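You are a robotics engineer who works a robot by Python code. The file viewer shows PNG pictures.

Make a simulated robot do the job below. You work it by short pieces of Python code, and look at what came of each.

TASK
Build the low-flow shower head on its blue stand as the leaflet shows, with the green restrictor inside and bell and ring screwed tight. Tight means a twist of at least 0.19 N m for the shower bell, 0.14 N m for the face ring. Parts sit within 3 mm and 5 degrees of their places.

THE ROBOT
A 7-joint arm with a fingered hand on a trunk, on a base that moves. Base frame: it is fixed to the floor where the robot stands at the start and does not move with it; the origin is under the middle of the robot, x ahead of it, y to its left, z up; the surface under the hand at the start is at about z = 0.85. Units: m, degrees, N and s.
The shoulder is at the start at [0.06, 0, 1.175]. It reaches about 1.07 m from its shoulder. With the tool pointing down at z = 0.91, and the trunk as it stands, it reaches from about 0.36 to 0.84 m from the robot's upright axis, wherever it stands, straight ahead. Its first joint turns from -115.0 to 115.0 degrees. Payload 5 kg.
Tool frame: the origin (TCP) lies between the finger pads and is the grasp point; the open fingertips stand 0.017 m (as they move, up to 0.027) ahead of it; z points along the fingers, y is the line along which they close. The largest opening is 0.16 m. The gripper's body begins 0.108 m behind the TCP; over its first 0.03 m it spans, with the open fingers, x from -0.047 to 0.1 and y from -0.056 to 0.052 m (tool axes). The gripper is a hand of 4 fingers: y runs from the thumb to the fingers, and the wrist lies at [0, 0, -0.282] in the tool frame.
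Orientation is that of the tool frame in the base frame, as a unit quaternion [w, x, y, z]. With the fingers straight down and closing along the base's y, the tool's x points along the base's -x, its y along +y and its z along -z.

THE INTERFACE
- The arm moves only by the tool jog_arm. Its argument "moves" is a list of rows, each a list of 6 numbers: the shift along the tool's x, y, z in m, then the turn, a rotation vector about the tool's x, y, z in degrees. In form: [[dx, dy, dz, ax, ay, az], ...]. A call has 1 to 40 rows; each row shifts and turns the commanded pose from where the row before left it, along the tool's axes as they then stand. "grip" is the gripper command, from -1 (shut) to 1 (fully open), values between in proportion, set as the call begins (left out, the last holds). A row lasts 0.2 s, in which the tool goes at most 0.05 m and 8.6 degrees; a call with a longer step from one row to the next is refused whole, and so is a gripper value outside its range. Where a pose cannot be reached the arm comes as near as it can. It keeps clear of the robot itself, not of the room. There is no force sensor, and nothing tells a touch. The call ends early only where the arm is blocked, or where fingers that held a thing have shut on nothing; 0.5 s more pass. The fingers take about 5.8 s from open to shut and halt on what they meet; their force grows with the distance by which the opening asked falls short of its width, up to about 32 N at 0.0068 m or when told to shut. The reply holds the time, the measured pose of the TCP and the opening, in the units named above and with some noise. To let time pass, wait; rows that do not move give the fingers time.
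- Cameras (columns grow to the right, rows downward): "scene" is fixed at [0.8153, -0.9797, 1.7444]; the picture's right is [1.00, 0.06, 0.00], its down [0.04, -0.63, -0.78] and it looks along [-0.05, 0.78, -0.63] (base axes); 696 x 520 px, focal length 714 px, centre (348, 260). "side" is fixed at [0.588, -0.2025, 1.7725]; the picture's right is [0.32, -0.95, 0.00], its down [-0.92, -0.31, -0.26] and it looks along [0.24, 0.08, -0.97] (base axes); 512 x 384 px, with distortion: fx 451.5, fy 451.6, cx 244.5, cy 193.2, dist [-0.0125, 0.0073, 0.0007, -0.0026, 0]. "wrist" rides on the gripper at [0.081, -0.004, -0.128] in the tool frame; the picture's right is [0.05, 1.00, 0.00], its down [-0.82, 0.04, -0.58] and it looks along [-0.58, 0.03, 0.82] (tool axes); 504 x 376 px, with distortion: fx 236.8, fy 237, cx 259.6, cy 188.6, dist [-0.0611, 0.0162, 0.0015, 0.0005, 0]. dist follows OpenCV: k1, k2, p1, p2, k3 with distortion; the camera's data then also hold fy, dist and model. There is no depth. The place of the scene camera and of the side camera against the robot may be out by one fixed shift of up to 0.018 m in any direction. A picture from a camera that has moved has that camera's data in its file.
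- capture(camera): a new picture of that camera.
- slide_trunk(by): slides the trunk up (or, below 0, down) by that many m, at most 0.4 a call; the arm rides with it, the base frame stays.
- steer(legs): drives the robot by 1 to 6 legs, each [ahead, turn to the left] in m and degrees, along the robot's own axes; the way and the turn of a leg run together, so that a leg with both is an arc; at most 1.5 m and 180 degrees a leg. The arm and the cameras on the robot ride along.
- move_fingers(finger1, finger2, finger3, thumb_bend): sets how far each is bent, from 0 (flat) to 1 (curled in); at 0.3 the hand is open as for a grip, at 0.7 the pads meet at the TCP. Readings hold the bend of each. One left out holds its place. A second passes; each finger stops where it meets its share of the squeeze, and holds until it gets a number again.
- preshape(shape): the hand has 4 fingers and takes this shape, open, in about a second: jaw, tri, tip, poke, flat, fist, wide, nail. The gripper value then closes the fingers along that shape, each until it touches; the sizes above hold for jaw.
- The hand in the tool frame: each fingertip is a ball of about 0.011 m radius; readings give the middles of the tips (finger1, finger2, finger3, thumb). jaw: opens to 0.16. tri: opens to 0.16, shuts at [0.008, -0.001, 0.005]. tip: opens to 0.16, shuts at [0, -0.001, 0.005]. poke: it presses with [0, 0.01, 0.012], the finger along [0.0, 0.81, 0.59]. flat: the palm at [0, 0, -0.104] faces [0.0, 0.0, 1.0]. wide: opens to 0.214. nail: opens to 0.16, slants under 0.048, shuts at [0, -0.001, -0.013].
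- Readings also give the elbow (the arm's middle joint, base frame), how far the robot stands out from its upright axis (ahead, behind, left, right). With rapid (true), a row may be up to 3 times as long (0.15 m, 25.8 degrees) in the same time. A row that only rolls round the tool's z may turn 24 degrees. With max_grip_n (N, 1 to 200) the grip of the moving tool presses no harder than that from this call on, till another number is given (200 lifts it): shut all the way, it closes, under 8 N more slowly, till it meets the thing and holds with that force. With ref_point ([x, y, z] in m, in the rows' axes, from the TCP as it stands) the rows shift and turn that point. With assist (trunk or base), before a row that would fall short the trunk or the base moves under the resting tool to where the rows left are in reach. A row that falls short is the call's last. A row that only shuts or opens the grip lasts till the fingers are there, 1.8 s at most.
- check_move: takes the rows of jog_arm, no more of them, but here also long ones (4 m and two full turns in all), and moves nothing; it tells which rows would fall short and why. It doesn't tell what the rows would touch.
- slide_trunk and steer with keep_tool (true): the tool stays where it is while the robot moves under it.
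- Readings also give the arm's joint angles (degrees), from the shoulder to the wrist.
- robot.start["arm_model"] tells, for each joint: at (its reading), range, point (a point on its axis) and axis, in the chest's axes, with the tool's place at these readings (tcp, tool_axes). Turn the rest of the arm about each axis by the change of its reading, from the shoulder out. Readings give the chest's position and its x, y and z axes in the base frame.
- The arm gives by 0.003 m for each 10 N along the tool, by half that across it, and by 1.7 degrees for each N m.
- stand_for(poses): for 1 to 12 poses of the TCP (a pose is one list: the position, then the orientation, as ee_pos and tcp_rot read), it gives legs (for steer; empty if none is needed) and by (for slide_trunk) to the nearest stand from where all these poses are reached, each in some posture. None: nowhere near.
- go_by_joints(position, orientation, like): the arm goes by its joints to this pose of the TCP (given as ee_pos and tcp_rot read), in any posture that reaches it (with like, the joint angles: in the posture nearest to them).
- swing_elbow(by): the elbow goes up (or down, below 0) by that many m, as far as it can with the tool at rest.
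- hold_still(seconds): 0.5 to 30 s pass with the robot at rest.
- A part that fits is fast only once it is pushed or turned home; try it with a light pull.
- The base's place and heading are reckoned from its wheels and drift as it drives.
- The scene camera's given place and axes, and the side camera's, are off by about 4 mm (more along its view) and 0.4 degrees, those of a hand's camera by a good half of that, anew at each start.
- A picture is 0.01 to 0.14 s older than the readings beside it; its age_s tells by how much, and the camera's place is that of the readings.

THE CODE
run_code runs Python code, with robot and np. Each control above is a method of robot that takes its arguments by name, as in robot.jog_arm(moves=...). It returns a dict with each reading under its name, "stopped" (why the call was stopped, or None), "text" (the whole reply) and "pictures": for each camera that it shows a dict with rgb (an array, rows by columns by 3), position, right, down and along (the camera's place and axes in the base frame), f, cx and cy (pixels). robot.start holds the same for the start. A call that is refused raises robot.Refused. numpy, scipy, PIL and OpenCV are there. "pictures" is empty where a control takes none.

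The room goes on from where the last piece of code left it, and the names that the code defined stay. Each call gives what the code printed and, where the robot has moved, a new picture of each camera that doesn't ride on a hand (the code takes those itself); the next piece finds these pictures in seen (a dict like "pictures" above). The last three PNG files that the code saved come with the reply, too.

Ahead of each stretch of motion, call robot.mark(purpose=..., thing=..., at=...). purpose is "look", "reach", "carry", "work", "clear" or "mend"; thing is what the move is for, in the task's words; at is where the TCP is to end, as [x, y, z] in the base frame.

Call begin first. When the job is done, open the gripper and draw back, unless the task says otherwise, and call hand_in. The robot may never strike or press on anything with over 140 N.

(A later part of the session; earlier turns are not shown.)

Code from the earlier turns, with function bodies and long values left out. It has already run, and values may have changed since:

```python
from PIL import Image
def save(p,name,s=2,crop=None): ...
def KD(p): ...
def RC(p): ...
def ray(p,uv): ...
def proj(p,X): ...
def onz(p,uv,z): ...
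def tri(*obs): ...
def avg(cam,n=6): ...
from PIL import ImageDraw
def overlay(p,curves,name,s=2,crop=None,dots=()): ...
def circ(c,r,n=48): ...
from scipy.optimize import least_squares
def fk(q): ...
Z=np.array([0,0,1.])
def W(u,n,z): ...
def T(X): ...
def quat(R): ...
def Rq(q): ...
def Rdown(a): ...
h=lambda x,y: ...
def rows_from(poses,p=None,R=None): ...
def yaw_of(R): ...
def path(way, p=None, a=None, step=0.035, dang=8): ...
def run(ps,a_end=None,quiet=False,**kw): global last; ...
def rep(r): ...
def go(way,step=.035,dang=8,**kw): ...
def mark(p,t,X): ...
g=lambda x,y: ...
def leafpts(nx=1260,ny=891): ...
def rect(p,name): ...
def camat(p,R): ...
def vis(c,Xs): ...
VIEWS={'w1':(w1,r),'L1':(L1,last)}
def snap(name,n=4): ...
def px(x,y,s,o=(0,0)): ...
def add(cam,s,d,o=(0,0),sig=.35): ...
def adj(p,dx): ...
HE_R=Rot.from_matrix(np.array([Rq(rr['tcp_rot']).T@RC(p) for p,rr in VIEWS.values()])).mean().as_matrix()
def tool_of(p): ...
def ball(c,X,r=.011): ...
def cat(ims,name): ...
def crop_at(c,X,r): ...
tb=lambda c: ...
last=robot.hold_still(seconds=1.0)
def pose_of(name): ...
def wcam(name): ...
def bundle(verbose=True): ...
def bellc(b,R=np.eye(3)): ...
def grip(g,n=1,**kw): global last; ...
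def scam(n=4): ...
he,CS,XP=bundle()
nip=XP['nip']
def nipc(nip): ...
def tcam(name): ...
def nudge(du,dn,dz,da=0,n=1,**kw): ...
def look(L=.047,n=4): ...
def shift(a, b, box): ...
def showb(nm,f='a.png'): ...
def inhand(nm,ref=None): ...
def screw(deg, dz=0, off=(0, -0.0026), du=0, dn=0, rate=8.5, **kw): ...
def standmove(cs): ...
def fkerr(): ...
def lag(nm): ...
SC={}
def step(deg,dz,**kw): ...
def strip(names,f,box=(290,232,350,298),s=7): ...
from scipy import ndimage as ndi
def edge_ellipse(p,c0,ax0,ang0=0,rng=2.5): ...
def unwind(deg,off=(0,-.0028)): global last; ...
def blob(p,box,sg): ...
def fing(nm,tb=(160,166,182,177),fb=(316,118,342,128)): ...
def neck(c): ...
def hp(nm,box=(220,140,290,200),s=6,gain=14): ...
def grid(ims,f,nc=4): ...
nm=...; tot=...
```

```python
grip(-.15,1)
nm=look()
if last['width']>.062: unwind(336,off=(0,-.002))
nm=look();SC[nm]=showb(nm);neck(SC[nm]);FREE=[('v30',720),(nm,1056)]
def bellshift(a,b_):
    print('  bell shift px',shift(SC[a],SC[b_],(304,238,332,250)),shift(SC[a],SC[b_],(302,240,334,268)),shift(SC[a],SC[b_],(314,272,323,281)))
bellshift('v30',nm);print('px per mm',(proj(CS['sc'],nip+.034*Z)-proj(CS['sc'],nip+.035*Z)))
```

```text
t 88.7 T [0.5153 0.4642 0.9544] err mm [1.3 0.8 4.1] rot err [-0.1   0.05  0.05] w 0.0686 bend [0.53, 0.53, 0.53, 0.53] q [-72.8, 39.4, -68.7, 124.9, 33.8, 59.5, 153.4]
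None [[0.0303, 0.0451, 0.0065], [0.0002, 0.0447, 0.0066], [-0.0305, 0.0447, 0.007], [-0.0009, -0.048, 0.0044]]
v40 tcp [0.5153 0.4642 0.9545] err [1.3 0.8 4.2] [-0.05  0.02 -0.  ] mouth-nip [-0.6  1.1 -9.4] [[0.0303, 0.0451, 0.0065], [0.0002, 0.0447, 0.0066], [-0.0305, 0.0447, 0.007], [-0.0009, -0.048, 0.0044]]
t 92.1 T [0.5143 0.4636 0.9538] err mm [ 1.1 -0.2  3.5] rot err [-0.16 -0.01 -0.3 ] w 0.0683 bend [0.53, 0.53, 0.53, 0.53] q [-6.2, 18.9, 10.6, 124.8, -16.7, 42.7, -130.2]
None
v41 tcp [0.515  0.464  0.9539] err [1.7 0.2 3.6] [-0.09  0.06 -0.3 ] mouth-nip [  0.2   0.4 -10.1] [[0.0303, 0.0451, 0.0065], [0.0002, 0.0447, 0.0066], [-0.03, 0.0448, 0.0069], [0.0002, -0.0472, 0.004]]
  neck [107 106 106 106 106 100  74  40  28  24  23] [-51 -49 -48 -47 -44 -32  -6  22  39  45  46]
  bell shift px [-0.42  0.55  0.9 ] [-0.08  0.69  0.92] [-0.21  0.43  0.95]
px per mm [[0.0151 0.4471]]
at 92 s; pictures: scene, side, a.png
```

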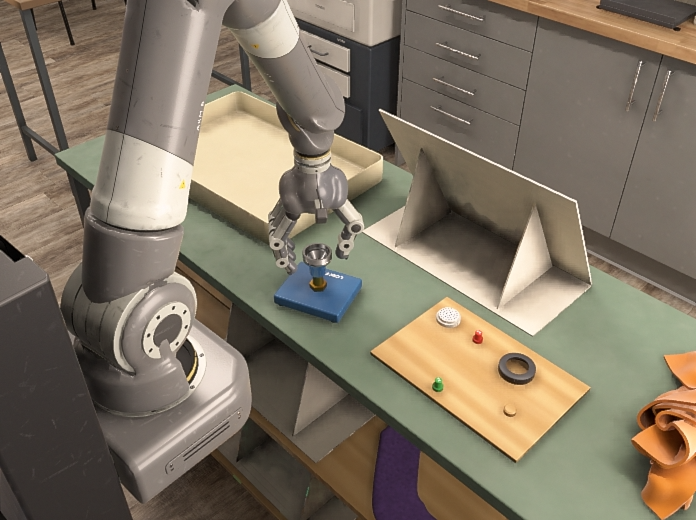

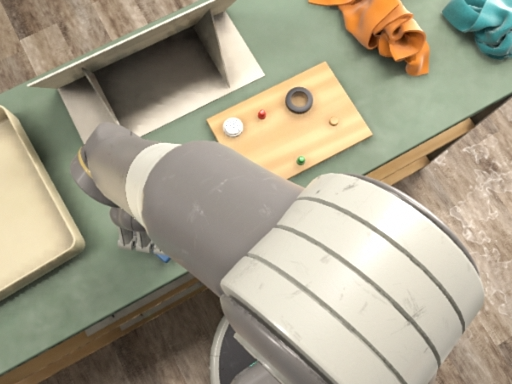

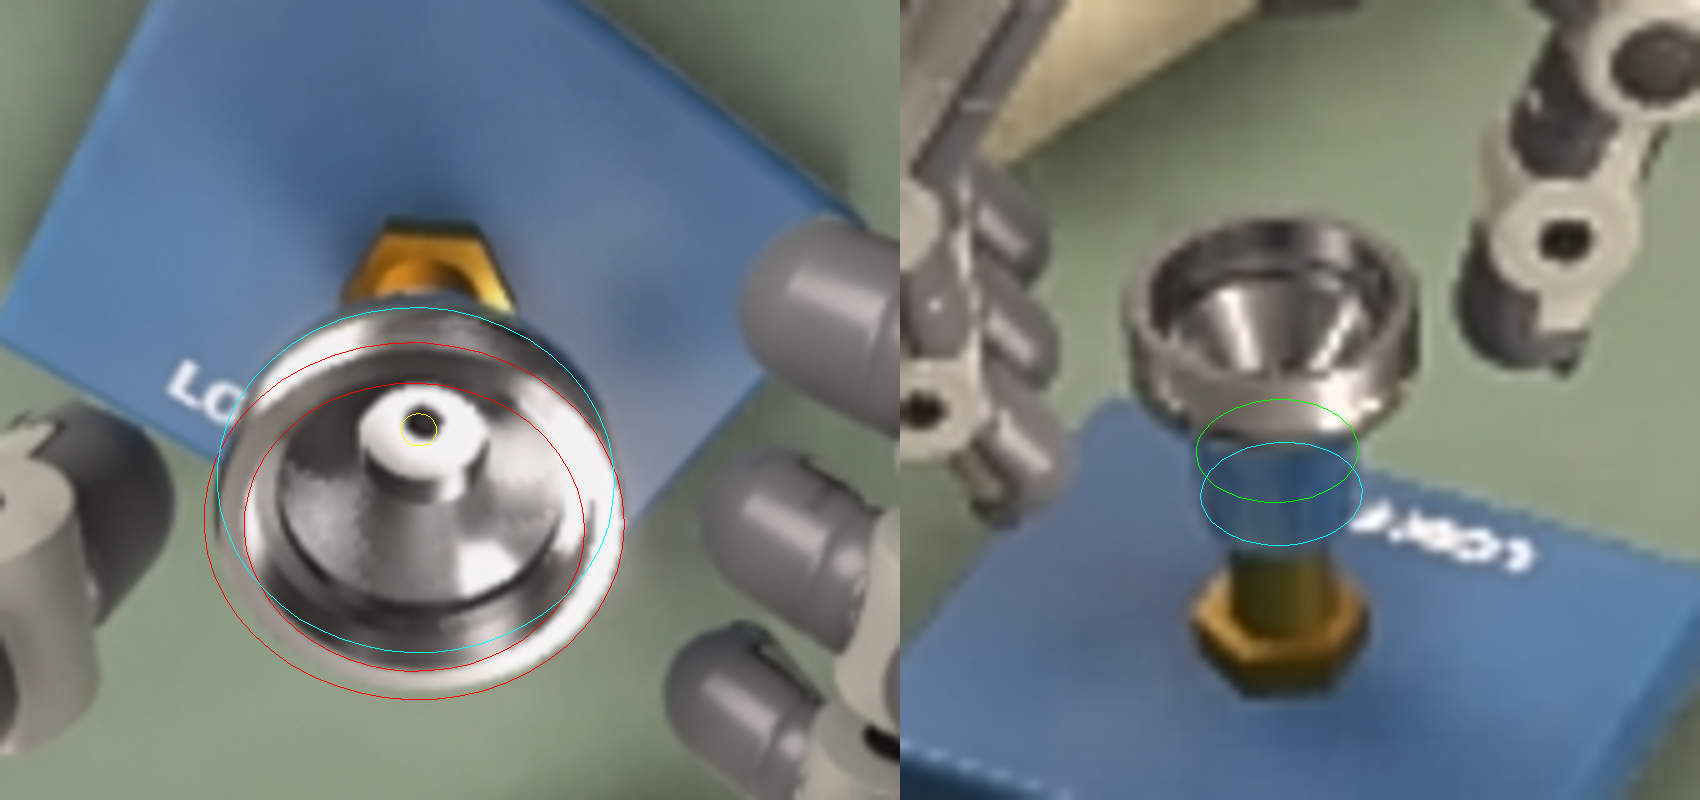

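```python
nudge(0,0,-2,grip=-1,max_grip_n=9)
if last['width']>.037: grip(-1,1)
nm=look();F0=fing(nm);print(F0,lag(nm))
tot=0
for i in range(4):
    nm,l,moved=step(42,.18,off=(0,-.002));tot+=42
    F=fing(nm);print('  ',tot,F);neck(SC[nm])
    if moved or l<-.3 or last['stopped'] or abs(F[0][1]-171.15)>.5 or abs(F[1][0]-F0[1][0]+1)>1.7: break
showb(nm,'b.png')
```

```text
t 92.8 T [0.5149 0.4638 0.9517] err mm [1.7 0.1 3.4] rot err [-0.16 -0.01  0.34] w 0.0553 bend [0.56, 0.56, 0.56, 0.56] q [-6.3, 19.2, 10.4, 124.8, -16.6, 42.3, -129.6]
t 93.5 T [0.5149 0.4641 0.9517] err mm [1.7 0.4 3.4] rot err [-0.16 -0.01  0.34] w 0.0427 bend [0.62, 0.59, 0.63, 0.57] q [-6.3, 19.2, 10.4, 124.9, -16.6, 42.3, -129.6]
None [[0.0299, 0.0264, 0.0072], [-0.0011, 0.0329, 0.0056], [-0.03, 0.0249, 0.0078], [-0.0004, -0.0404, 0.0052]]
v42 tcp [0.5149 0.4644 0.9524] err [1.6 0.6 4.1] [-0.08  0.03  0.27] mouth-nip [  0.1   0.8 -11.5] [[0.0299, 0.0264, 0.0072], [-0.0011, 0.0329, 0.0056], [-0.03, 0.0249, 0.0078], [-0.0004, -0.0404, 0.0052]]
(array([171.48, 170.45]), array([323.34, 124.52])) 0.24304257925645767
t 95.0 T [0.5149 0.4655 0.9524] err mm [2.4 0.5 4.3] rot err [-0.16  0.04  0.1 ] w 0.0361 bend [0.69, 0.6, 0.69, 0.57] q [-15.4, 19.0, 0.3, 124.7, -10.9, 42.2, -92.6]
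v43 tcp [0.5146 0.4655 0.9526] err [2.1 0.6 4.5] [-0.16  0.04  0.08] mouth-nip [  0.9   0.2 -11.4] [[0.0303, 0.0137, 0.0051], [-0.0001, 0.0316, 0.006], [-0.0301, 0.0128, 0.0059], [-0.0001, -0.0392, 0.0048]]
  stand corners [0.17 0.08 0.97] [0.14 0.04 0.93] [-0.02  0.    1.  ]
  fk [1.7 0.5 5.5] [-0.11  0.03  0.18] lag 0.116
   42 (array([172.25, 171.33]), array([328.11, 122.93]))
  neck [100  97  98  99 100  95  72  38  26  22  20] [-44 -41 -41 -40 -37 -26  -3  22  38  44  46]
at 95 s; pictures: scene, side, b.png
```

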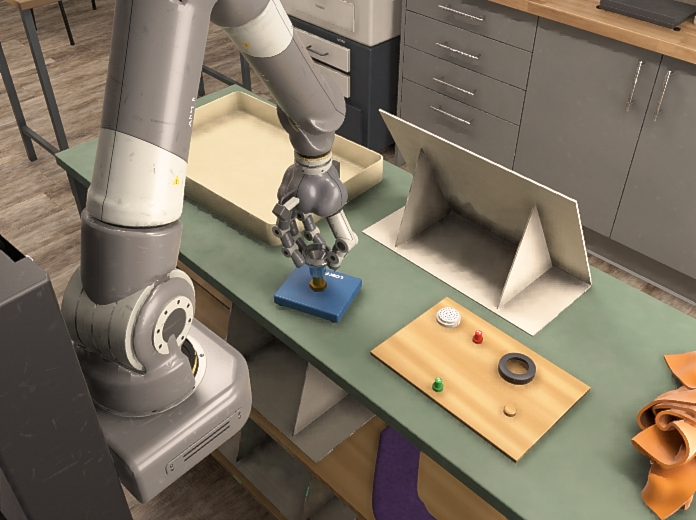

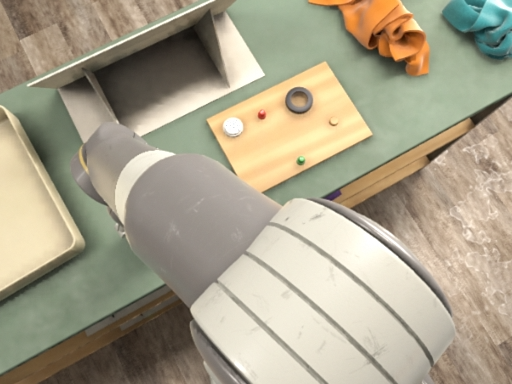

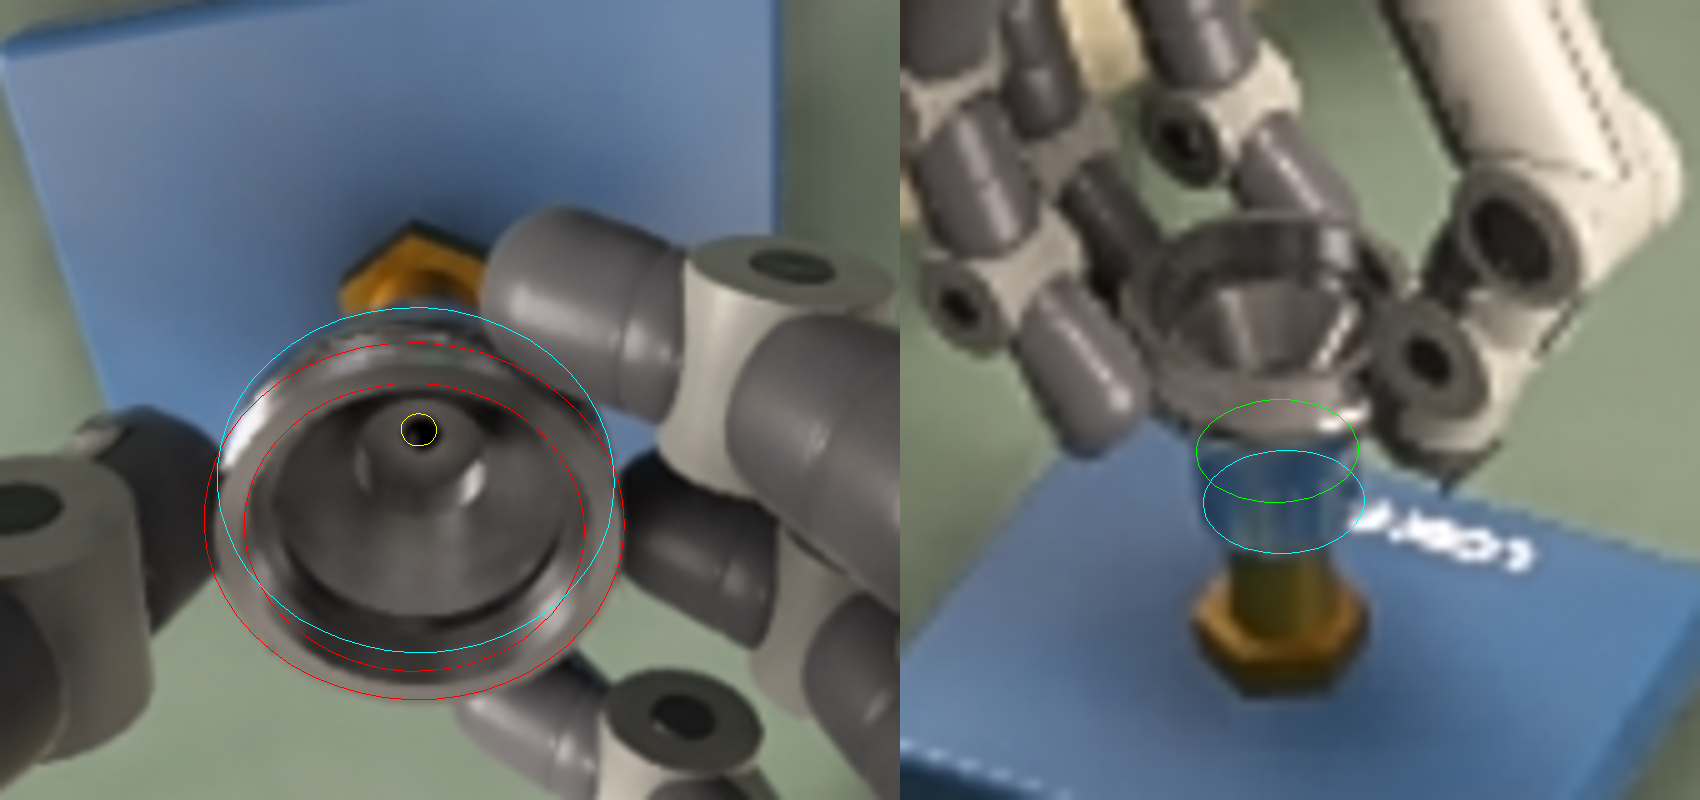

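```python
def fing3(nm):
    p=VIEWS[nm][0];a,b_=fing(nm);c_=edge_ellipse(p,blob(p,(295,206,315,219),(4,3)),(6.3,4.3),15,2)
    return np.r_[a,b_,c_]
for i in list(range(9,19))+list(range(21,29))+list(range(31,40))+[43]:
    F=fing3('v%d'%i);print(i,F,'f3-f1',round((F[4]-301)/1.45-(F[2]-328)/2.0,2))
nm,l,moved=step(42,.18,off=(0,-.002));tot+=42
F=fing3(nm);print('  ',tot,F,round((F[4]-301)/1.45-(F[2]-328)/2.0,2));neck(SC[nm]);showb(nm,'b.png')
```

```text
9 [171.12 171.01 323.33 121.99 302.63 212.64] f3-f1 3.46
10 [171.13 171.01 323.34 121.99 302.64 212.64] f3-f1 3.46
11 [171.21 171.   323.33 121.99 302.65 212.64] f3-f1 3.47
12 [171.57 171.04 323.49 121.98 302.8  212.61] f3-f1 3.5
13 [170.11 171.43 322.57 122.02 302.82 212.87] f3-f1 3.97
14 [169.68 171.36 322.1  121.94 302.9  212.8 ] f3-f1 4.26
15 [170.51 171.4  322.59 121.99 303.62 212.76] f3-f1 4.51
16 [171.62 171.13 322.48 121.91 303.94 212.5 ] f3-f1 4.79
17 [171.65 171.19 322.88 121.99 304.11 212.83] f3-f1 4.7
18 [171.62 171.16 323.   121.99 303.9  212.77] f3-f1 4.5
21 [171.78 171.08 329.8  122.52 304.06 212.69] f3-f1 1.21
22 [172.03 171.14 328.8  122.79 304.02 209.97] f3-f1 1.68
23 [171.55 171.15 328.13 122.61 303.05 212.71] f3-f1 1.35
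24 [171.77 171.18 327.92 122.57 303.56 212.79] f3-f1 1.81
25 [172.45 171.2  328.34 122.6  303.89 212.74] f3-f1 1.82
26 [172.56 171.22 328.29 122.44 303.77 212.63] f3-f1 1.77
27 [172.71 171.3  328.77 122.53 303.82 212.78] f3-f1 1.56
28 [172.44 171.23 328.66 122.47 303.35 212.71] f3-f1 1.29
31 [171.73 171.06 329.68 122.59 304.58 212.53] f3-f1 1.63
32 [171.83 171.08 329.1  122.83 304.41 209.52] f3-f1 1.8
33 [171.59 170.98 328.05 122.58 303.36 212.26] f3-f1 1.6
34 [171.86 171.01 328.19 122.53 303.63 212.28] f3-f1 1.72
35 [172.32 171.02 328.5  122.52 303.84 212.27] f3-f1 1.71
36 [172.9  171.06 328.99 122.63 303.98 212.04] f3-f1 1.56
37 [172.72 171.1  328.92 122.42 303.94 212.16] f3-f1 1.57
38 [172.81 171.15 329.22 122.5  303.65 212.26] f3-f1 1.22
39 [172.49 170.91 328.56 122.55 303.56 212.34] f3-f1 1.49
43 [172.25 171.33 328.11 122.93 307.03 210.07] f3-f1 4.1
t 96.5 T [0.5147 0.4666 0.9511] err mm [1.9 0.2 3.2] rot err [-0.11 -0.02  0.02] w 0.0349 bend [0.69, 0.6, 0.69, 0.57] q [-22.6, 19.3, -7.8, 124.6, -6.5, 42.1, -54.7]
v44 tcp [0.5152 0.4673 0.9514] err [2.4 0.9 3.4] [-0.08  0.01  0.08] mouth-nip [  1.2  -0.  -12.6] [[0.0297, 0.0139, 0.0067], [-0.0001, 0.0316, 0.006], [-0.0297, 0.0123, 0.0065], [-0.0003, -0.0383, 0.0037]]
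  stand corners [ 0.2  -0.01  0.97] [0.14 0.   0.94] [-0.03  0.06  0.99]
  fk [2.  0.7 5.1] [-0.11 -0.06  0.03] lag 0.061
   84 [172.5  171.28 327.68 122.64 305.32 212.7 ] 3.14
  neck [87 85 56 70 66 74 68 35 26 23 21] [10  6  0 -6 -9 -5 10 28 40 45 47]
at 97 s; pictures: scene, side, b.png
```

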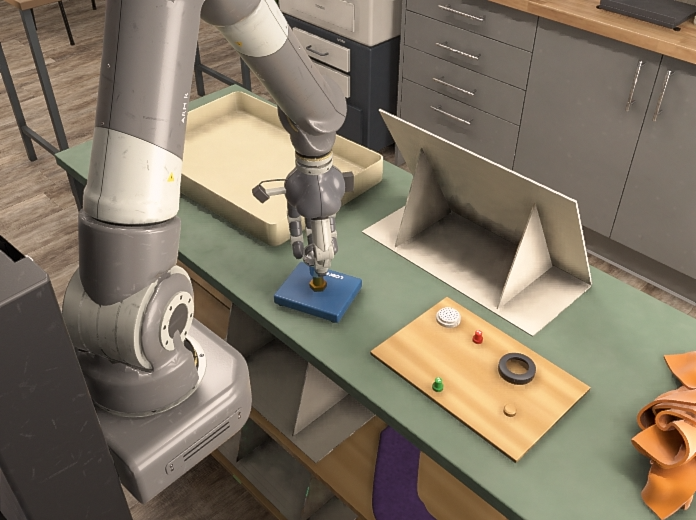

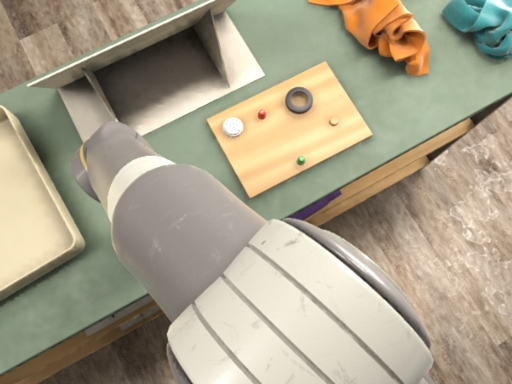

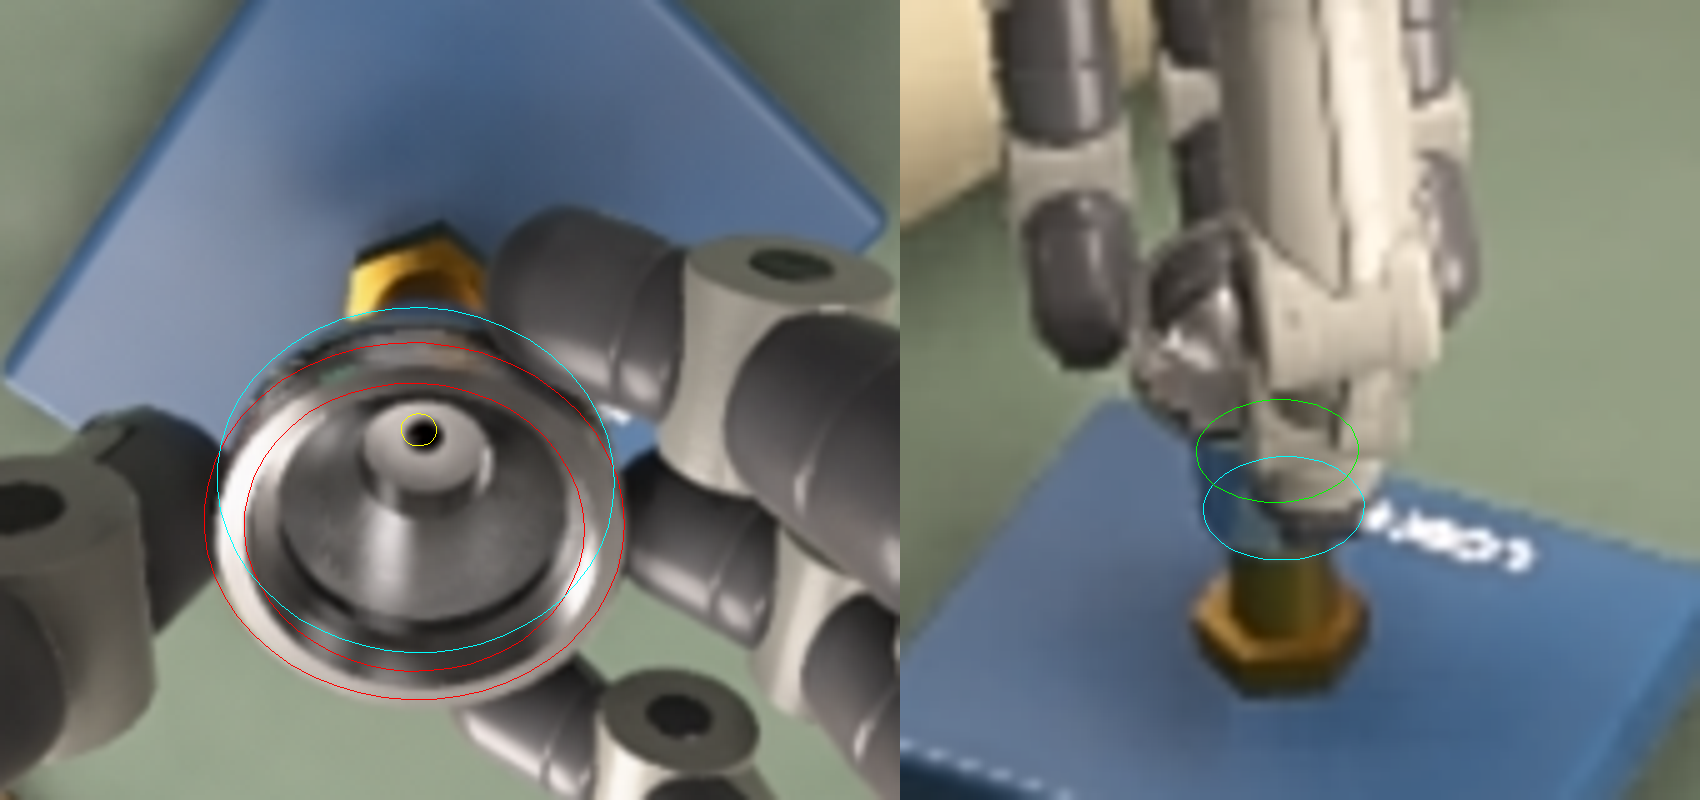

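```python
for i in range(2):
    nm,l,moved=step(42,.1,off=(0,-.002));tot+=42
    F=fing3(nm);print('  ',tot,F,round((F[4]-301)/1.45-(F[2]-328)/2.0,2));neck(SC[nm])
    if moved or l<-.3 or last['stopped']: break
showb(nm,'b.png')
strip(['v30','v35','v41',nm],'a.png',(295,238,341,285),9)
```

```text
t 98.2 T [0.5153 0.4676 0.9532] err mm [1.4 0.3 5.4] rot err [ 0.09 -0.14 -0.35] w 0.0351 bend [0.69, 0.59, 0.68, 0.57] q [-30.1, 19.9, -16.2, 124.4, -2.2, 42.7, -17.3]
v45 tcp [0.516  0.4681 0.9526] err [2.2 0.9 4.8] [ 0.04 -0.15 -0.33] mouth-nip [  0.6  -0.6 -11.3] [[0.0297, 0.0139, 0.0067], [-0.0001, 0.0316, 0.006], [-0.0289, 0.0147, 0.0071], [-0.0003, -0.0383, 0.0037]]
  stand corners [ 0.11 -0.05  0.98] [0.13 0.08 0.94] [-0.09  0.11  0.96]
  fk [1.6 0.7 5.7] [-0.03 -0.16 -0.42] lag -0.362
   126 [172.5  171.2  327.62 122.62 307.4  212.88] 4.6
  neck [103 104 106 106 106 101  77  41  28  25  23] [-51 -50 -50 -50 -47 -34  -8  21  38  44  46]
at 98 s; pictures: scene, side, b.png, a.png
```

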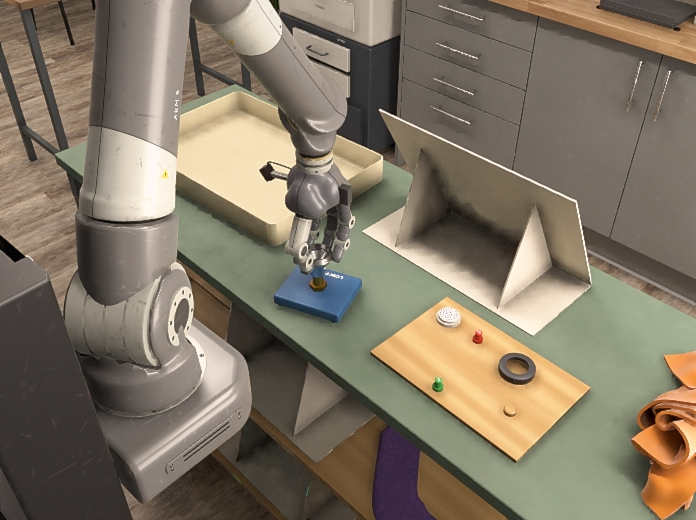

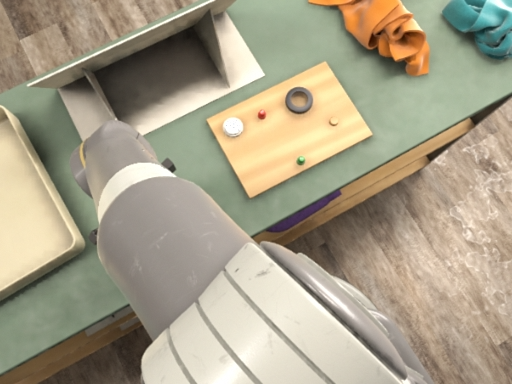

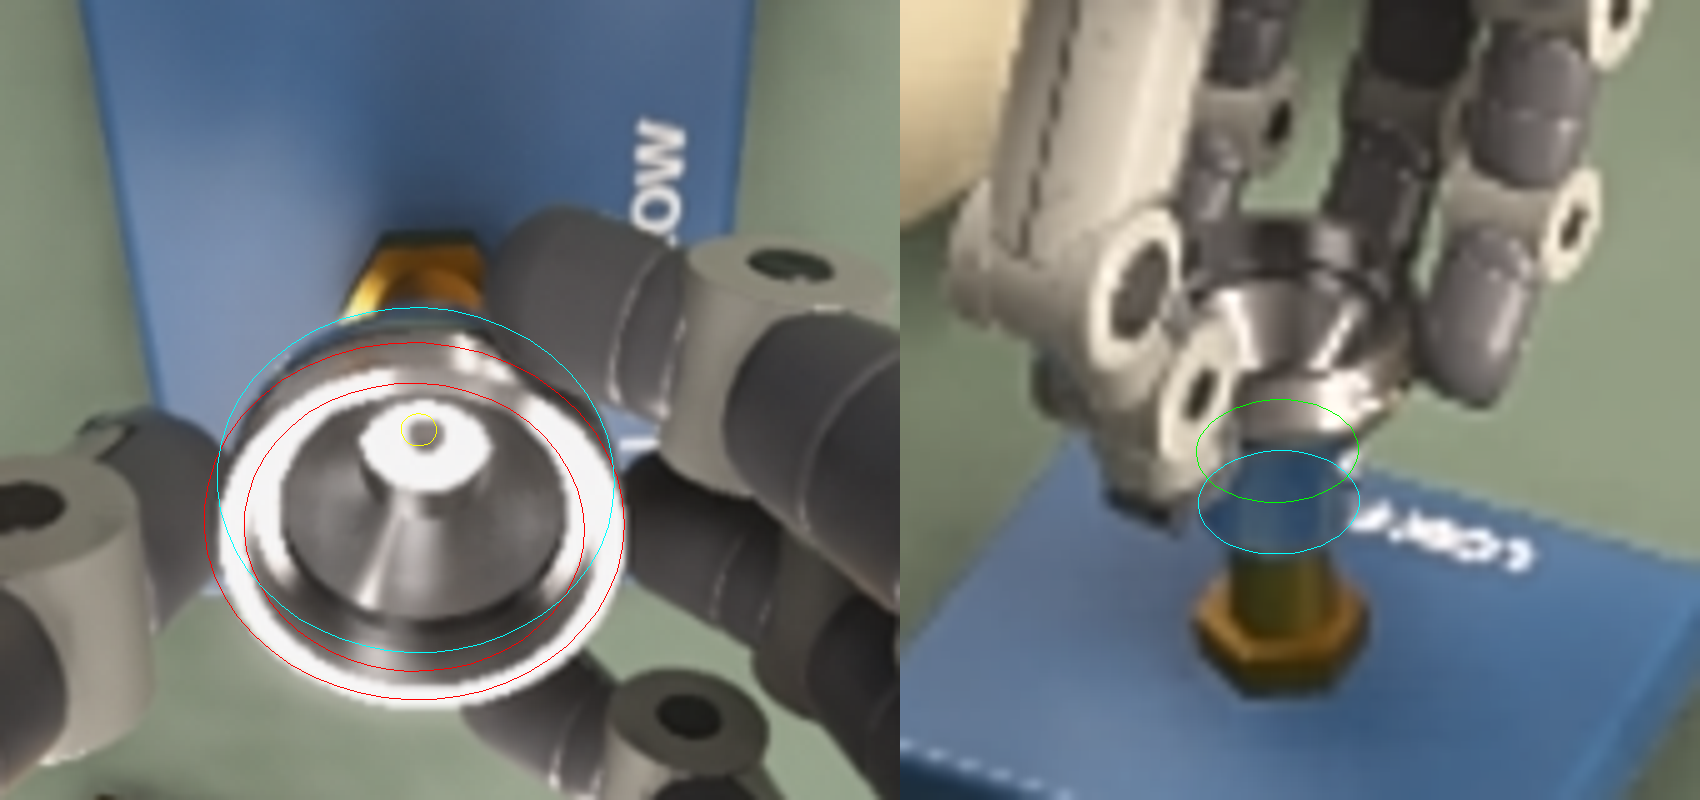

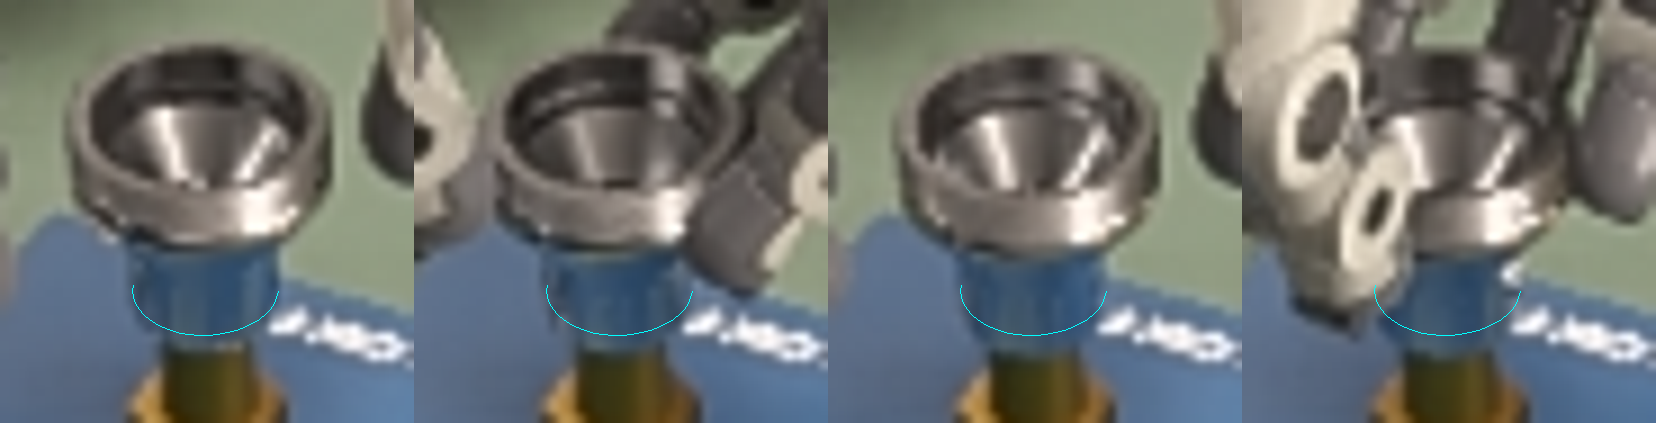

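```python
grip(-1,1,max_grip_n=18)
nm=look();print(fing3(nm),lag(nm))
nm,l,moved=step(16,0,off=(0,-.002),rate=4)
F=fing3(nm);print('  ',F,round((F[4]-301)/1.45-(F[2]-328)/2.0,2));neck(SC[nm])
showb(nm,'b.png')
```

```text
t 98.9 T [0.5156 0.4676 0.9527] err mm [1.7 0.3 4.9] rot err [ 0.    0.   -0.46] w 0.0349 bend [0.69, 0.59, 0.69, 0.57] q [-29.9, 20.0, -16.2, 124.4, -2.2, 42.7, -17.6]
None [[0.0289, 0.0127, 0.0052], [-0.0001, 0.0316, 0.006], [-0.0302, 0.0132, 0.0064], [-0.0003, -0.0383, 0.0037]]
v46 tcp [0.5163 0.468  0.9521] err [2.4 0.8 4.3] [ 0.02 -0.07 -0.47] mouth-nip [  0.9  -0.6 -11.8] [[0.0289, 0.0127, 0.0052], [-0.0001, 0.0316, 0.006], [-0.0302, 0.0132, 0.0064], [-0.0003, -0.0383, 0.0037]]
[173.37 171.25 326.66 122.63 306.7  212.93] -0.4836510921560125
t 100.0 T [0.5157 0.468  0.9517] err mm [1.3 0.7 3.9] rot err [ 0.02 -0.26 -1.14] w 0.0338 bend [0.7, 0.59, 0.68, 0.58] q [-34.3, 20.5, -20.9, 124.4, 0.3, 43.1, -4.4]
v47 tcp [0.5154 0.4678 0.9515] err [1.  0.5 3.6] [-0.   -0.26 -1.14] mouth-nip [ -0.7  -1.  -12.4] [[0.03, 0.0105, 0.0057], [-0.0001, 0.0316, 0.006], [-0.0301, 0.0145, 0.0071], [0.0003, -0.0369, 0.0037]]
  stand corners [ 0.13 -0.01  0.98] [0.13 0.08 0.94] [-0.06  0.12  0.97]
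  fk [ 1.7 -0.1  4.8] [ 0.09 -0.32 -1.1 ] lag -1.125
   [174.12 171.17 322.49 122.59 306.88 212.68] 6.81
  neck [106 105 106 106 106 102  78  41  28  25  23] [-52 -51 -50 -50 -47 -35  -8  21  38  44  46]
at 100 s; pictures: scene, side, b.png
```

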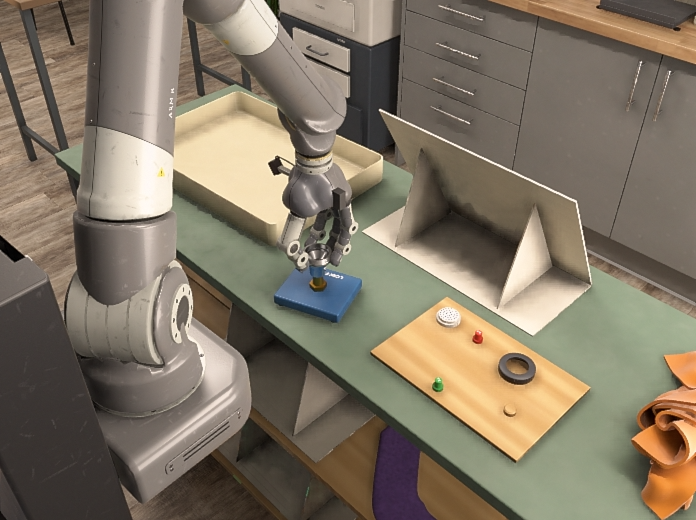

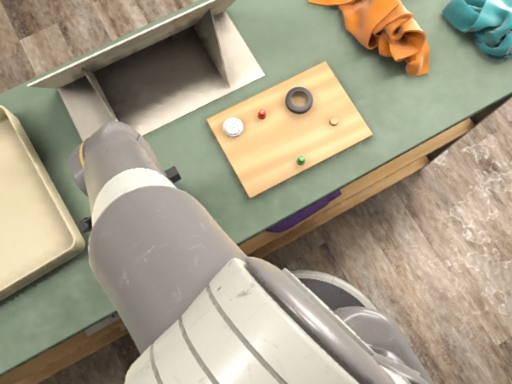

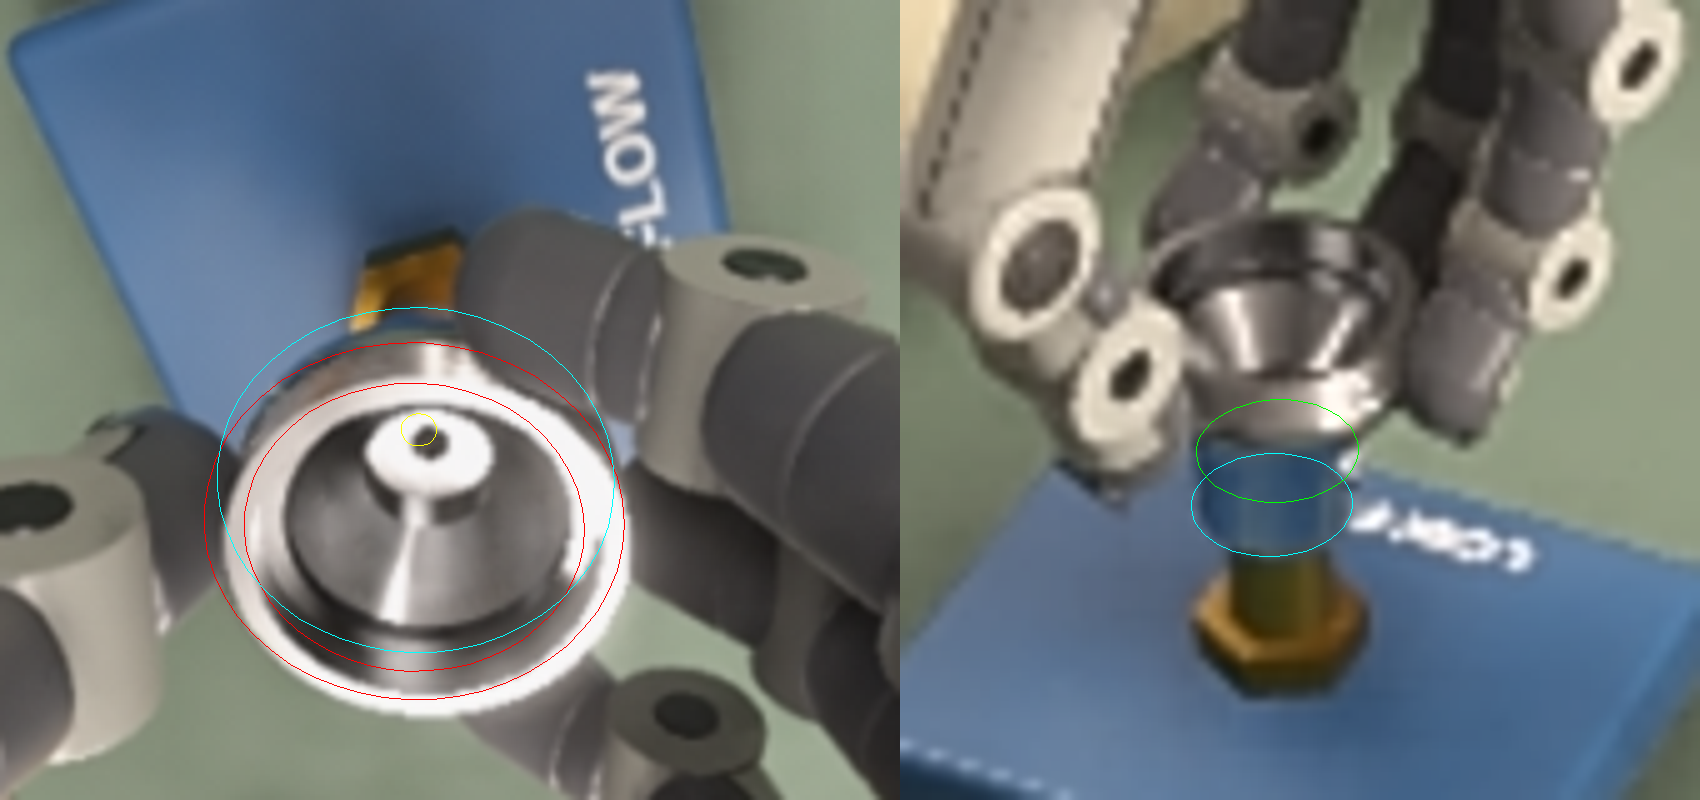

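```python
mark('clear','shower bell',W(.5154,.4678,.952))
last=robot.preshape(shape='tip');rep(last);print(last['text'])
nm=look();print(lag(nm));SC[nm]=scam();neck(SC[nm]);standmove(SC[nm]);bellshift('v41',nm)
BV=nm
c=adj(wcam(nm),he);bw=nip+(.047-.0122)*Z
def prof(b): return [(circ(b+dz*Z,r),col) for dz,r,col in ((0,.0255,'red'),(0,.0212,'red'),(-.006,.0212,'lime'),(-.006,.0185,'lime'),(-.022,.0092,'cyan'),(-.0295,.0092,'cyan'),(-.0295,.0026,'yellow'))]
cat([overlay(c,prof(bw),None,8,crop_at(c,bw,52)),overlay(c,[],None,8,crop_at(c,bw,52))],'a.png')
save(VIEWS[nm][0],'b.png',2)
```

```text
t 100.9 T [0.5149 0.4684 0.9526] err mm [0.5 1.1 4.8] rot err [ 0.02 -0.26  0.09] w 0.1594 bend [0.11, 0.31, 0.04, 0.31] q [-34.5, 20.5, -21.1, 124.3, 0.5, 43.1, -3.5]
t: 100.9
ee_pos: [0.6961, -0.0025, 0.9526]
tcp_rot: [0.002, 0.359, 0.933, -0.001]
width: 0.1594
shape: tip
bend: [0.11, 0.31, 0.04, 0.31]
fingertips: [[0.0299, 0.1144, -0.007], [-0.0001, 0.0893, 0.0074], [-0.0298, 0.1211, -0.0112], [-0.0001, -0.0892, 0.006]]
joint angles: [-34.5, 20.5, -21.1, 124.3, 0.5, 43.1, -3.5]
elbow: [0.5499, -0.2284, 1.5248]
trunk travel left (down, up): [-0.784, 0.206]
robot x, y, heading: [0.4817, -0.4374, 50.7]
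stands out: [0.609, 0.302, 0.345, 0.345]
chest position: [0.4826, -0.4425, 1.1744]
chest axes: [[0.6365, 0.7713, 0.0], [-0.7713, 0.6365, 0.0], [0.0, 0.0, 1.0]]
v48 tcp [0.5153 0.4686 0.9522] err [0.9 1.3 4.4] [ 0.02 -0.21  0.05] mouth-nip [ -0.9  -0.2 -11.7] [[0.0299, 0.1144, -0.007], [-0.0001, 0.0893, 0.0074], [-0.0298, 0.1211, -0.0112], [-0.0001, -0.0892, 0.006]]
0.008058877309403986
  neck [109 108 108 108 108 104  79  42  29  24  24] [-54 -53 -53 -53 -49 -36  -9  20  38  44  46]
  stand corners [ 0.07 -0.01  0.99] [0.14 0.06 0.93] [0.03 0.15 0.97]
  bell shift px [0.39 0.06 0.94] [ 0.08 -0.02  0.94] [0.05 0.19 0.97]
at 101 s; pictures: scene, side, a.png, b.png
```

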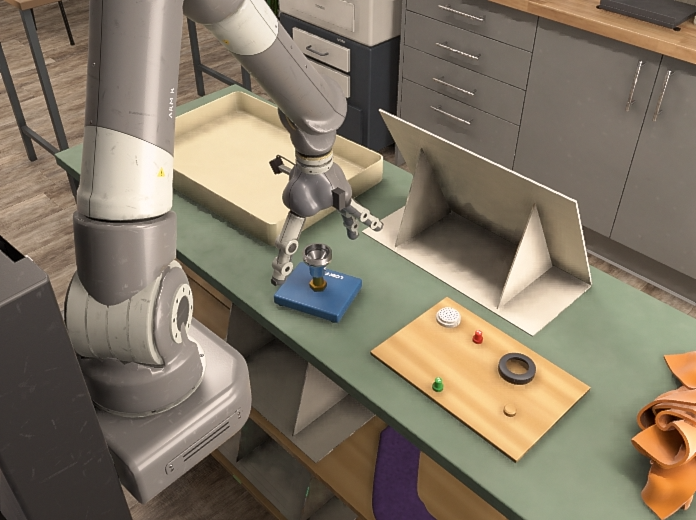

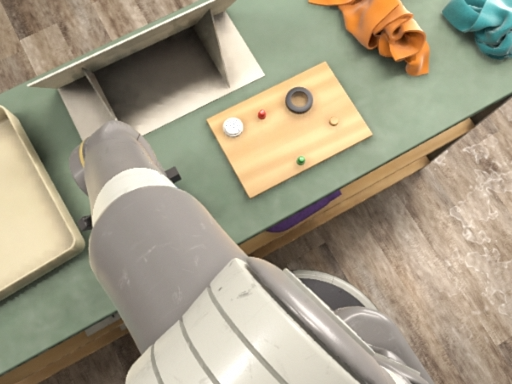

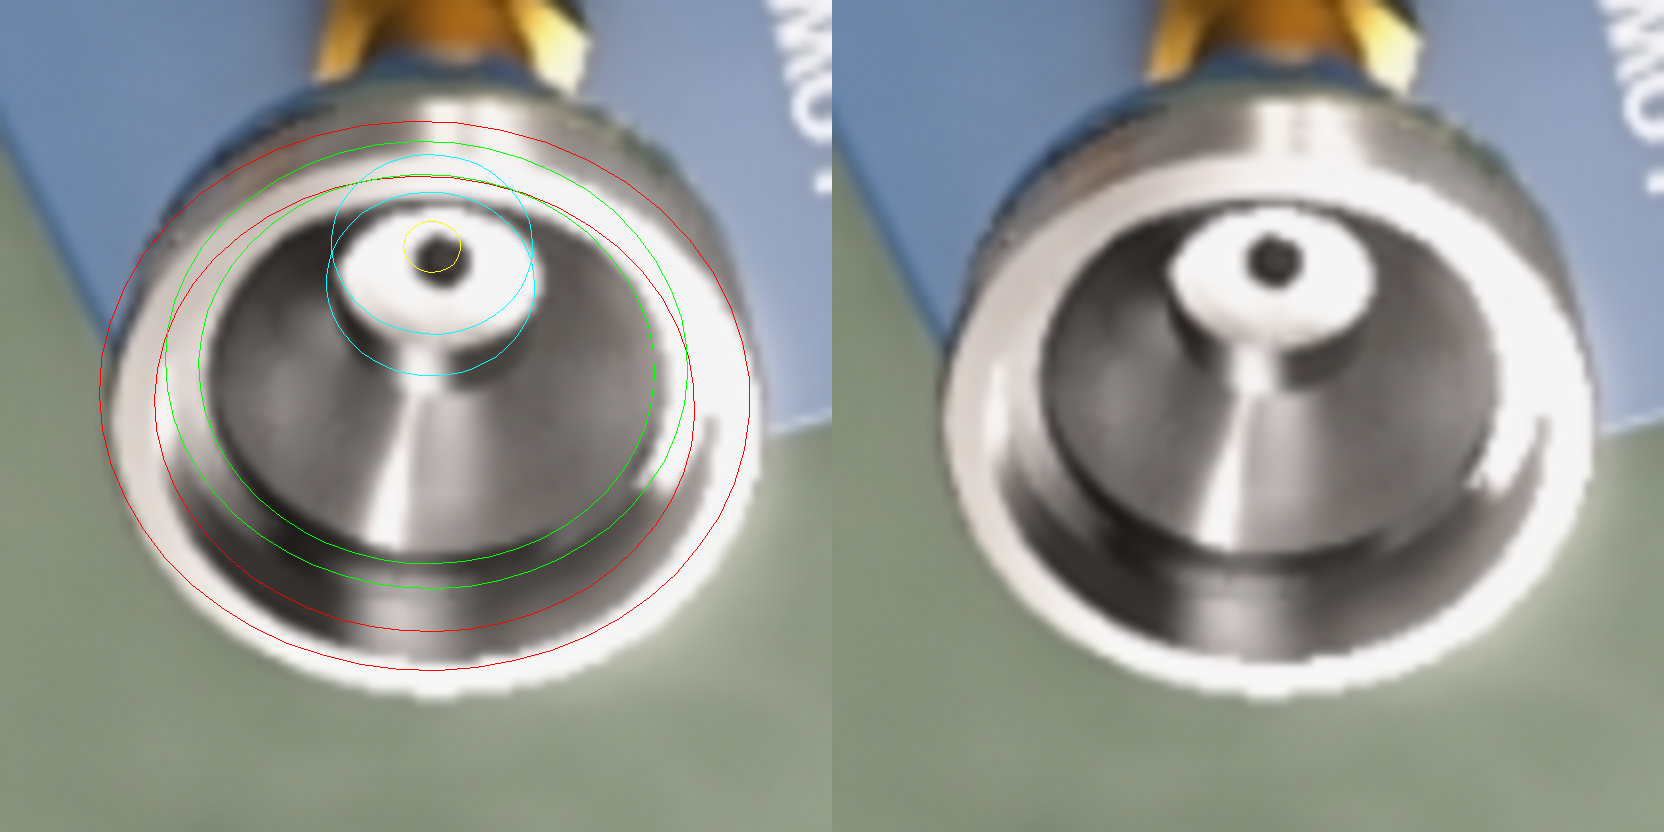

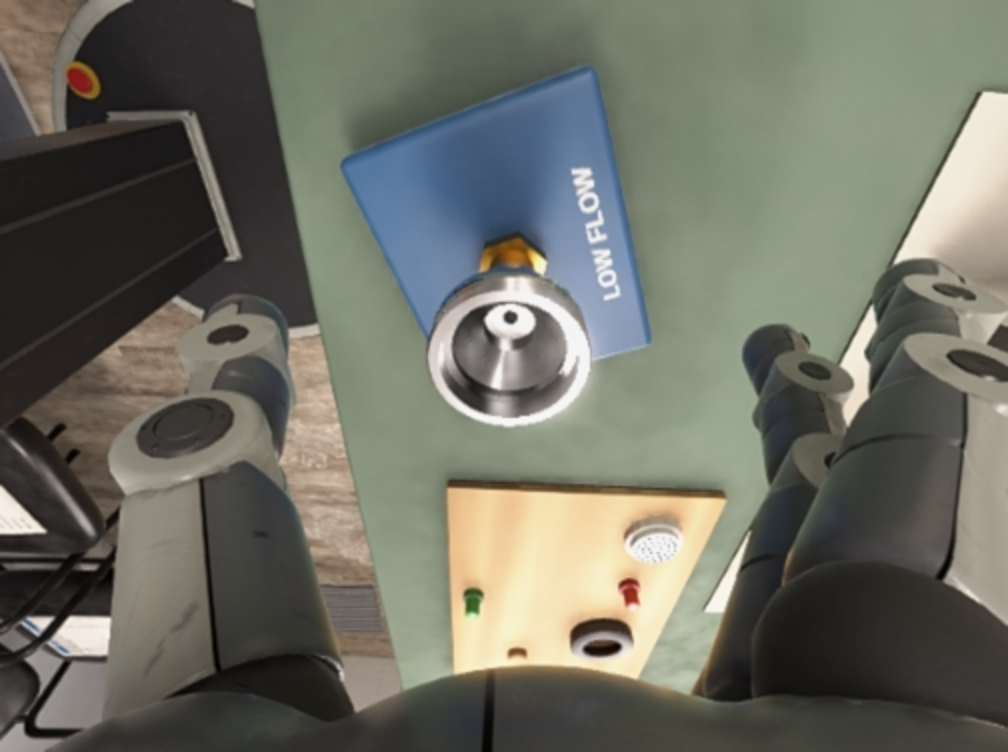

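```python
turn={13:85,14:144,15:203,16:262,17:321,18:363,19:363,20:363,21:363,22:414,23:465,24:516,25:567,26:618,27:669,28:720,29:720,30:720,31:720,32:762,33:804,34:846,35:888,36:930,37:972,38:1014,39:1056,40:1056,41:1056,42:1056,43:1080,44:1100,45:1110,46:1110,47:1115,48:1115}
HO={}
for i in turn:
    p=VIEWS['v%d'%i][0];HO[i]=edge_ellipse(p,blob(p,(249,151,260,161),(2,2)),(3.3,3),0,1.8)
WC={i:wcam('v%d'%i) for i in turn}
# stand corner features from blue/green edges: lines in plane
def resid(x):
    d=he.copy();d[:3]+=HE_R.T@np.array([0,x[3],0])
    return np.concatenate([proj(adj(WC[i],d),W(x[0],x[1],x[2]+(1115-turn[i])/360*.0015))[0]-HO[i] for i in turn])
s=least_squares(resid,[.5165,.4659,.924,0],x_scale=.001,loss='soft_l1');print(s.x,np.std(s.fun))
AXIS=s.x[:2].copy();dy=s.x[3]
# rim: fit far silhouette + inner edge in open-hand views
def edgepts(c,X,rng=3,sign=0,ch=None):
    uv=proj(c,X);tg=np.gradient(uv,axis=0);Nn=np.c_[tg[:,1],-tg[:,0]];Nn/=np.linalg.norm(Nn,axis=1)[:,None]
    s=np.linspace(-rng,rng,49);Q=uv[:,None]+s[None,:,None]*Nn[:,None]
    v=np.stack([ndi.map_coordinates(c['rgb'][...,k],[Q[...,1],Q[...,0]],order=3) for k in range(3)],-1)
    d=np.linalg.norm(np.gradient(v,axis=1),axis=2);o=s[d.argmax(1)];return uv+o[:,None]*Nn,d.max(1)
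he2=he.copy();he2[:3]+=HE_R.T@np.array([0,dy,0])
ims=[]
for zt in (.9555,):
    bw=W(*AXIS,zt)
    def prof(b): return [(circ(b+dz*Z,r),col) for dz,r,col in ((0,.025,'red'),(0,.0212,'red'),(-.009,.0212,'lime'),(-.009,.0185,'lime'),(-.022,.0092,'cyan'),(s.x[2]-zt,.0092,'cyan'),(s.x[2]-zt,.0026,'yellow'),(-.011,.026,'magenta'))]
    for i in (48,41):
        c=adj(WC[i],he2);ims.append(overlay(c,prof(bw),None,6,crop_at(c,bw,50)))
    ims.append(overlay(SC['v48'],prof(bw),None,15,crop_at(SC['v48'],bw-.008*Z,20)))
cat(ims,'a.png')
```

```text
[ 0.5172  0.4657  0.9256 -0.0004] 0.6059892253394892
at 101 s; pictures: a.png
```

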